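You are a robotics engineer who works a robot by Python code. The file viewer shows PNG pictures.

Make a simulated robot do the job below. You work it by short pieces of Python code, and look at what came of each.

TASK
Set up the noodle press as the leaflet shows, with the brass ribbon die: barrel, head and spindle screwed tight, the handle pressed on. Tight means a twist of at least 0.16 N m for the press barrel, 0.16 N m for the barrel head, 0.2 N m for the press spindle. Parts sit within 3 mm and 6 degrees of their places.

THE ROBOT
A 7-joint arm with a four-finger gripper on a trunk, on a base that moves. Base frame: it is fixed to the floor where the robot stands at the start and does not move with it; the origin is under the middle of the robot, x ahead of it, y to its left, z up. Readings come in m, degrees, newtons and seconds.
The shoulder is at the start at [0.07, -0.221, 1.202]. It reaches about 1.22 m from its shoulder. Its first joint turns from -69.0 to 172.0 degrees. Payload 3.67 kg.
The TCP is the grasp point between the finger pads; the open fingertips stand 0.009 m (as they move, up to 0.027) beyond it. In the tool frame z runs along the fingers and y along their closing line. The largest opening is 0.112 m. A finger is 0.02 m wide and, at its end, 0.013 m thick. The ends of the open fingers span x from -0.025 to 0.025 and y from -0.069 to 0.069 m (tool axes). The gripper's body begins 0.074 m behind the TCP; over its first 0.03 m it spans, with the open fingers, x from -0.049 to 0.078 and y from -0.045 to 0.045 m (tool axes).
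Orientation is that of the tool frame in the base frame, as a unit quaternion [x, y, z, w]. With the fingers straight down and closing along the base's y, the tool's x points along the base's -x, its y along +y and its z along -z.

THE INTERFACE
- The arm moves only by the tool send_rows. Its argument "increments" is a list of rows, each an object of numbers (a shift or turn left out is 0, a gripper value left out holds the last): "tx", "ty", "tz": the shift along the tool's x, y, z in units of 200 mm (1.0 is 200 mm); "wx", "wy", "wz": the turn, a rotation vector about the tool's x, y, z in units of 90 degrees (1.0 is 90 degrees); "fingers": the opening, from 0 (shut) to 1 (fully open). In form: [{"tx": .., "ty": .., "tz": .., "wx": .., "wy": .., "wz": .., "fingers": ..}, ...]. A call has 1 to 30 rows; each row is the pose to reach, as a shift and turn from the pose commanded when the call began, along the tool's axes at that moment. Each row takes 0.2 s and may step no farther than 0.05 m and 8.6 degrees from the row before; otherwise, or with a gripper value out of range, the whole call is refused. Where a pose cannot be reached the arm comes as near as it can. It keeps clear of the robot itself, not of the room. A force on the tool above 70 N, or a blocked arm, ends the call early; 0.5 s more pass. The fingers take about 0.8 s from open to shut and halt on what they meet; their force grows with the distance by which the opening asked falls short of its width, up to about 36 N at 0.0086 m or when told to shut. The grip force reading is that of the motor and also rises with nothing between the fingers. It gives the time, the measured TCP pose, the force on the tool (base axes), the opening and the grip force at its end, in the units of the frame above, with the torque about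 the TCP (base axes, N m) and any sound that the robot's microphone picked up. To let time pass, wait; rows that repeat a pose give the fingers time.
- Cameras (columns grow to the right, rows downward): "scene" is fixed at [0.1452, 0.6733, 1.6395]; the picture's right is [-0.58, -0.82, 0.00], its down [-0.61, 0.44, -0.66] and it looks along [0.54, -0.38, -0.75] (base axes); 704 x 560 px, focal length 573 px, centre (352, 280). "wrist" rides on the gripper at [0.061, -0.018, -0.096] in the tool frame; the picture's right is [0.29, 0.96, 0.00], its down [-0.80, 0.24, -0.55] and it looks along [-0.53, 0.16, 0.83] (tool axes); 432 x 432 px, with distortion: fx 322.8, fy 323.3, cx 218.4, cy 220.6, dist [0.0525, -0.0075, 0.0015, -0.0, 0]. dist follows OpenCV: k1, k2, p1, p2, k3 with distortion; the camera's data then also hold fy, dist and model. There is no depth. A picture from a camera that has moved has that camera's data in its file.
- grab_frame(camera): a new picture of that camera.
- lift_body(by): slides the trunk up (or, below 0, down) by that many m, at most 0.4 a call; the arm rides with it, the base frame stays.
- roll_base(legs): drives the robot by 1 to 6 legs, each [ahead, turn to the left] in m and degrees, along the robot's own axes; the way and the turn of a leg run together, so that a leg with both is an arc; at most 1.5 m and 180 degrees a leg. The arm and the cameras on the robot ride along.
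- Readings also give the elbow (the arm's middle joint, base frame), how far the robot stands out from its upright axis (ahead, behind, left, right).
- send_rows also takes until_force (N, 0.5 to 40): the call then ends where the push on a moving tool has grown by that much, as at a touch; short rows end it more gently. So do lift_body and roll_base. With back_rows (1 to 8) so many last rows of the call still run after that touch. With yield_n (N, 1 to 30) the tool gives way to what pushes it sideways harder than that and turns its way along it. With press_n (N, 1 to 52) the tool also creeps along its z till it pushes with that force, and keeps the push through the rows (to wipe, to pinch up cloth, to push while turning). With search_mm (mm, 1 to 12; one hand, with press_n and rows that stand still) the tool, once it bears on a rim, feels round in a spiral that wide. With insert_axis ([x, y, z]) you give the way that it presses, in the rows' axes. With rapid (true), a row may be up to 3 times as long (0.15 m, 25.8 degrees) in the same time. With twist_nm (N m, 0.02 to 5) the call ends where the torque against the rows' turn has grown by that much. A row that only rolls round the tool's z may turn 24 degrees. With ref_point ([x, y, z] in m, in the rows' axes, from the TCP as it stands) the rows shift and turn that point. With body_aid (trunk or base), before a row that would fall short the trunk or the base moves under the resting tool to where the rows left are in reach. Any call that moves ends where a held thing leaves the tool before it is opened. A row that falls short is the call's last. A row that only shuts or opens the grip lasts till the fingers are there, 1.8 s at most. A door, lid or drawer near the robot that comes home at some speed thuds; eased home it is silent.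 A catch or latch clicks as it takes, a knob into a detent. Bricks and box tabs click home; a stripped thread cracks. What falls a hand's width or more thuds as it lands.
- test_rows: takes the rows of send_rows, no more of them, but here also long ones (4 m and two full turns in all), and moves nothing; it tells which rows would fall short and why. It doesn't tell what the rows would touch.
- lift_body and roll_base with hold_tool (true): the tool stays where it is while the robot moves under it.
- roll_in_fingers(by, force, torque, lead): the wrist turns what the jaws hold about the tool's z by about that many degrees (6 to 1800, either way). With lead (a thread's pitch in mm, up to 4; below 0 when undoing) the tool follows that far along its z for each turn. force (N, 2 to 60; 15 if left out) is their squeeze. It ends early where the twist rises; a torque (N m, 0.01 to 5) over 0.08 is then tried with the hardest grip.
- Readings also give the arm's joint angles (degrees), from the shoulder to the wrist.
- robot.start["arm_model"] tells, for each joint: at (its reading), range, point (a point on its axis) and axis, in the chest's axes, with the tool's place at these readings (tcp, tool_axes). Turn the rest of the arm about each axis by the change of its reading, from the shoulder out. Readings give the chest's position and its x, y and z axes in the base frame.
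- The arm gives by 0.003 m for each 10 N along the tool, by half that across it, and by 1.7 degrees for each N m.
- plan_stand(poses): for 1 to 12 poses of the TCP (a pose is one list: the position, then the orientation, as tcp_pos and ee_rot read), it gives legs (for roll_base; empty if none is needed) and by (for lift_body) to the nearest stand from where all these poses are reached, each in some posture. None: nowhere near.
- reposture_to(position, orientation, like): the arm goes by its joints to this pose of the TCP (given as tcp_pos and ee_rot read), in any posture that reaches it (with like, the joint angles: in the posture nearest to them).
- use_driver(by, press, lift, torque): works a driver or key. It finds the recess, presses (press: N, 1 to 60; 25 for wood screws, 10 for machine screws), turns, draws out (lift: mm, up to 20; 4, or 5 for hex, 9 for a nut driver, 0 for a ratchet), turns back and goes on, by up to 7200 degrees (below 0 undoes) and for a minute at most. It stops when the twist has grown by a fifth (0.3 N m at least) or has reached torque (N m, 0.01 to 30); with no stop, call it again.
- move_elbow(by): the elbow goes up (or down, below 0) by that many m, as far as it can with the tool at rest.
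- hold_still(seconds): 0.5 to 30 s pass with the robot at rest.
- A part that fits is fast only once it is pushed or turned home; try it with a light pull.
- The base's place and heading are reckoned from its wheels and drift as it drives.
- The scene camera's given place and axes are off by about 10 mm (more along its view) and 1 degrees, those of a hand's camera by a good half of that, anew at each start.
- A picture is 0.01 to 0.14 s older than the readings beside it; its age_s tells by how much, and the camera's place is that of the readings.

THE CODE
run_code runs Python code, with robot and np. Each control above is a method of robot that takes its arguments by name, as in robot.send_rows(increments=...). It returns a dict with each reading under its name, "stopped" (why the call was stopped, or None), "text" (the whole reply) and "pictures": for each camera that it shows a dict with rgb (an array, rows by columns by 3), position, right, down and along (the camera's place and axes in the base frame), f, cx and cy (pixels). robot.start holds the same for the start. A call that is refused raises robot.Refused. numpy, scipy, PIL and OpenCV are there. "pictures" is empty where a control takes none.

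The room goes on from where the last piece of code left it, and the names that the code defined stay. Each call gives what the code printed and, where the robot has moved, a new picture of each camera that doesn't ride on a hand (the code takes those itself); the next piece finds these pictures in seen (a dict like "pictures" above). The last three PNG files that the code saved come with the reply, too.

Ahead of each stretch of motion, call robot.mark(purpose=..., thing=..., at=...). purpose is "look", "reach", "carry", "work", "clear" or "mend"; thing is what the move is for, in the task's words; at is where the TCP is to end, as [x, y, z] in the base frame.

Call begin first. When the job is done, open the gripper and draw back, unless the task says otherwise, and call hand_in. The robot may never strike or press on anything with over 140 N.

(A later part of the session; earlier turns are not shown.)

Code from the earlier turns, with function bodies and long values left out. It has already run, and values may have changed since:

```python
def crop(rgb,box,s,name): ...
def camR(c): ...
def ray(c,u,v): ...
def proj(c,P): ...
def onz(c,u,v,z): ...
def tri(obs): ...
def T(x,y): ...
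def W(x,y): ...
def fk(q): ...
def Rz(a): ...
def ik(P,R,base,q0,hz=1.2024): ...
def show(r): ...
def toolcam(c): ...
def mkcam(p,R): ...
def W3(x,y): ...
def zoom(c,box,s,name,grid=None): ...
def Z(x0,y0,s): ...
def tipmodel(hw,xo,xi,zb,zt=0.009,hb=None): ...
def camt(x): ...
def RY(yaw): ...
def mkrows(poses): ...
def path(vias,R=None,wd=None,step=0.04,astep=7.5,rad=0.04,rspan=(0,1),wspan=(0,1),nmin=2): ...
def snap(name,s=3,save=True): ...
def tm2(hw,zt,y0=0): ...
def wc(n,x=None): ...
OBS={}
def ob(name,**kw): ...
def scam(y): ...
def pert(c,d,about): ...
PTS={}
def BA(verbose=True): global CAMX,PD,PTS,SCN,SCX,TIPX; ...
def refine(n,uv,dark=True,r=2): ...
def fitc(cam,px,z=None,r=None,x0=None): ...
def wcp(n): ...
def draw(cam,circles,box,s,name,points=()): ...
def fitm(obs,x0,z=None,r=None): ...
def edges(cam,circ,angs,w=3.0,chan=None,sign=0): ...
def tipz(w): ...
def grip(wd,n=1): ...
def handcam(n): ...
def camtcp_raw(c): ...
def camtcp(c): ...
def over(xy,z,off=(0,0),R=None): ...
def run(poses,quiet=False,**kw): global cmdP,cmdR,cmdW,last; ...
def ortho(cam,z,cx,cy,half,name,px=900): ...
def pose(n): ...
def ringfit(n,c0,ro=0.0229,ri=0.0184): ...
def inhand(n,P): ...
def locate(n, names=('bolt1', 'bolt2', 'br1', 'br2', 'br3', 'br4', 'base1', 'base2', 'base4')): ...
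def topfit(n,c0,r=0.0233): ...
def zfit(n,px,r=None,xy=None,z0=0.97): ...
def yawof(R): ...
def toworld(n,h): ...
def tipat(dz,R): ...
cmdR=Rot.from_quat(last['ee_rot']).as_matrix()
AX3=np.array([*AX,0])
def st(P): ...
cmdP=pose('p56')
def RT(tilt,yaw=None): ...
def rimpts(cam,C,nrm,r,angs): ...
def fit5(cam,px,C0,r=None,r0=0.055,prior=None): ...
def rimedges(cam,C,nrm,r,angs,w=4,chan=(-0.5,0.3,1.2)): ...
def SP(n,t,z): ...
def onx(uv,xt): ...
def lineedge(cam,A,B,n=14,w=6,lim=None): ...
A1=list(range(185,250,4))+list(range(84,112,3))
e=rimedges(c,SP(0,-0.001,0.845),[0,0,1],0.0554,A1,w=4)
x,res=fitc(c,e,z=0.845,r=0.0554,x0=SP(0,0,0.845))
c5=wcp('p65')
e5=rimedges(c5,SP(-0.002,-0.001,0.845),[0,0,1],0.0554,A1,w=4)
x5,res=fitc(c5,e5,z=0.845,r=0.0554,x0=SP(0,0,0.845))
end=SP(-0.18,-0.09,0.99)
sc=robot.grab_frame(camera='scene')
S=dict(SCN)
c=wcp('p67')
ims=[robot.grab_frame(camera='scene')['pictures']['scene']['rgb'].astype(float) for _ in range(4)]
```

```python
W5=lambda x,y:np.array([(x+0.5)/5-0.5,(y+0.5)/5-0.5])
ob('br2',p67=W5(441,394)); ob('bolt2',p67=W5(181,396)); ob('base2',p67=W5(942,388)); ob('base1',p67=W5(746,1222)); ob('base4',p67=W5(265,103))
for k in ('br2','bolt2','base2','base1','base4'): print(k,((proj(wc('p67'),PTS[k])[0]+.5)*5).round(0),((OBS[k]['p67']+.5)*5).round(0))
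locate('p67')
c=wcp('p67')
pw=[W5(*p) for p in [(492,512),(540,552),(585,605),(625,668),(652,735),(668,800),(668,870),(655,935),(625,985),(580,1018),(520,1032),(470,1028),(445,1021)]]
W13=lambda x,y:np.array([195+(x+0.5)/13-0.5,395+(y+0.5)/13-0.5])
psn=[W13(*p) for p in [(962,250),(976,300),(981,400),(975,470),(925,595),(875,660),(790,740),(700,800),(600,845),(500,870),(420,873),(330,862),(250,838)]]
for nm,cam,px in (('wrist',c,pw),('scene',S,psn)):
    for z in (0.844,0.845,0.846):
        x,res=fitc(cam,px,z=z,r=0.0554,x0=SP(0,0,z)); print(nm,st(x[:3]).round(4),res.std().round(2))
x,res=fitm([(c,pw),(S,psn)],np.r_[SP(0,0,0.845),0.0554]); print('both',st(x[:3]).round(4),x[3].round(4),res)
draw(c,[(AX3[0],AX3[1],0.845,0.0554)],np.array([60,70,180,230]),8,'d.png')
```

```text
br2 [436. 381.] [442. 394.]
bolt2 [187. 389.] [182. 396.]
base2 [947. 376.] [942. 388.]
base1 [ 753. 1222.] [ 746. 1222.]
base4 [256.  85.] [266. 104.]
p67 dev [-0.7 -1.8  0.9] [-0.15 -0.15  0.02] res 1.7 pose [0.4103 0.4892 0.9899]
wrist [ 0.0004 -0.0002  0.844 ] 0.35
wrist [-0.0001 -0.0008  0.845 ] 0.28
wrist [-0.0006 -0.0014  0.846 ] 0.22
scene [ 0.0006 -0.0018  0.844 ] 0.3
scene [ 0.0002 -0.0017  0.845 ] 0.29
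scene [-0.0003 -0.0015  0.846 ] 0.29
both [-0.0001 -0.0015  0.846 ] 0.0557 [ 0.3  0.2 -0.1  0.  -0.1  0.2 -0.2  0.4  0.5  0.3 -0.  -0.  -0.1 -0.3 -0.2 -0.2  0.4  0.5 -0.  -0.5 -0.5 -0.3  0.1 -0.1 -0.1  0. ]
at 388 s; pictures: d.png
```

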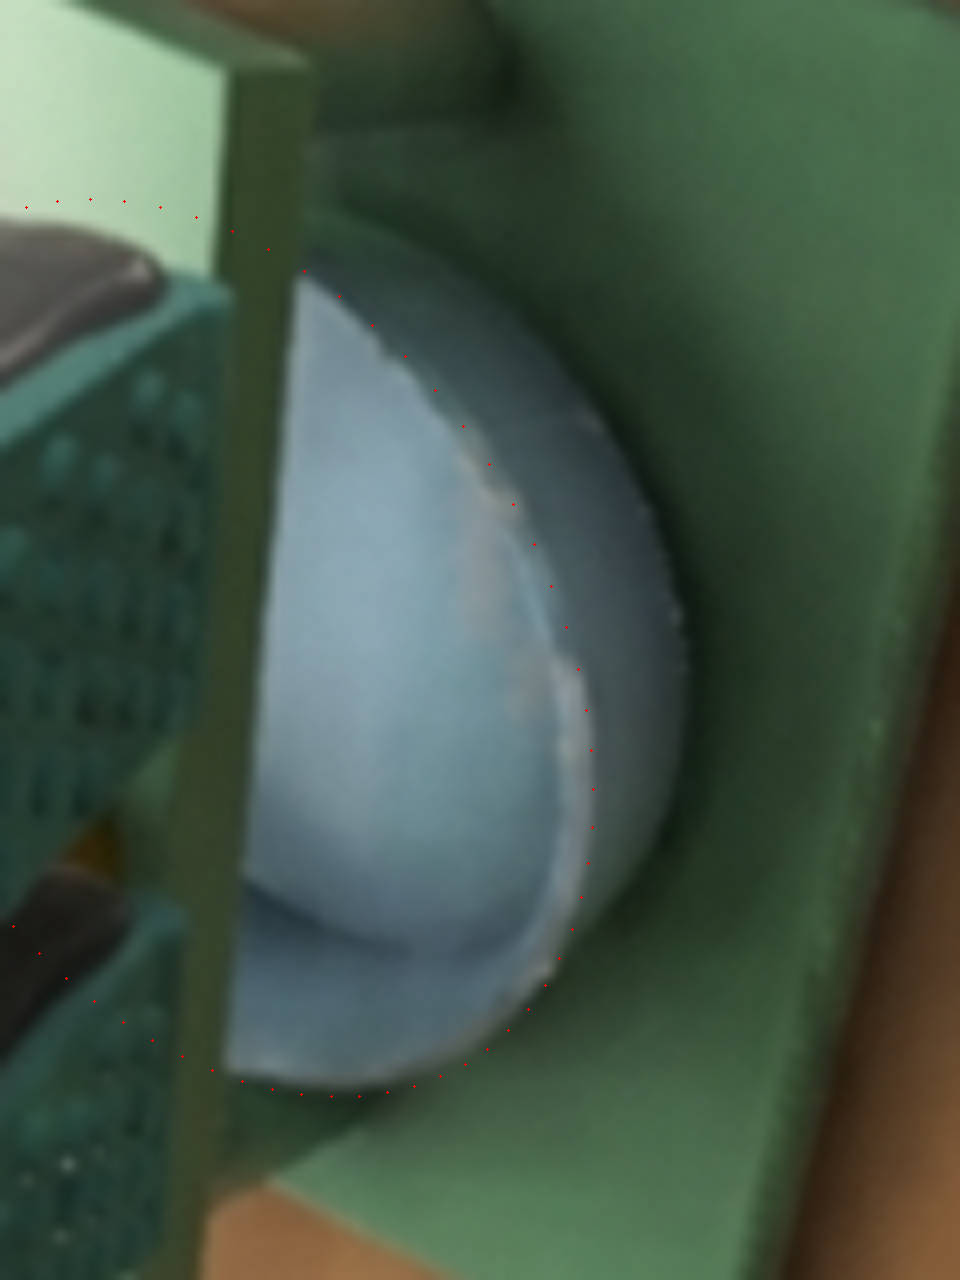

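Request:
hand_in()

```text
Handed in.
```

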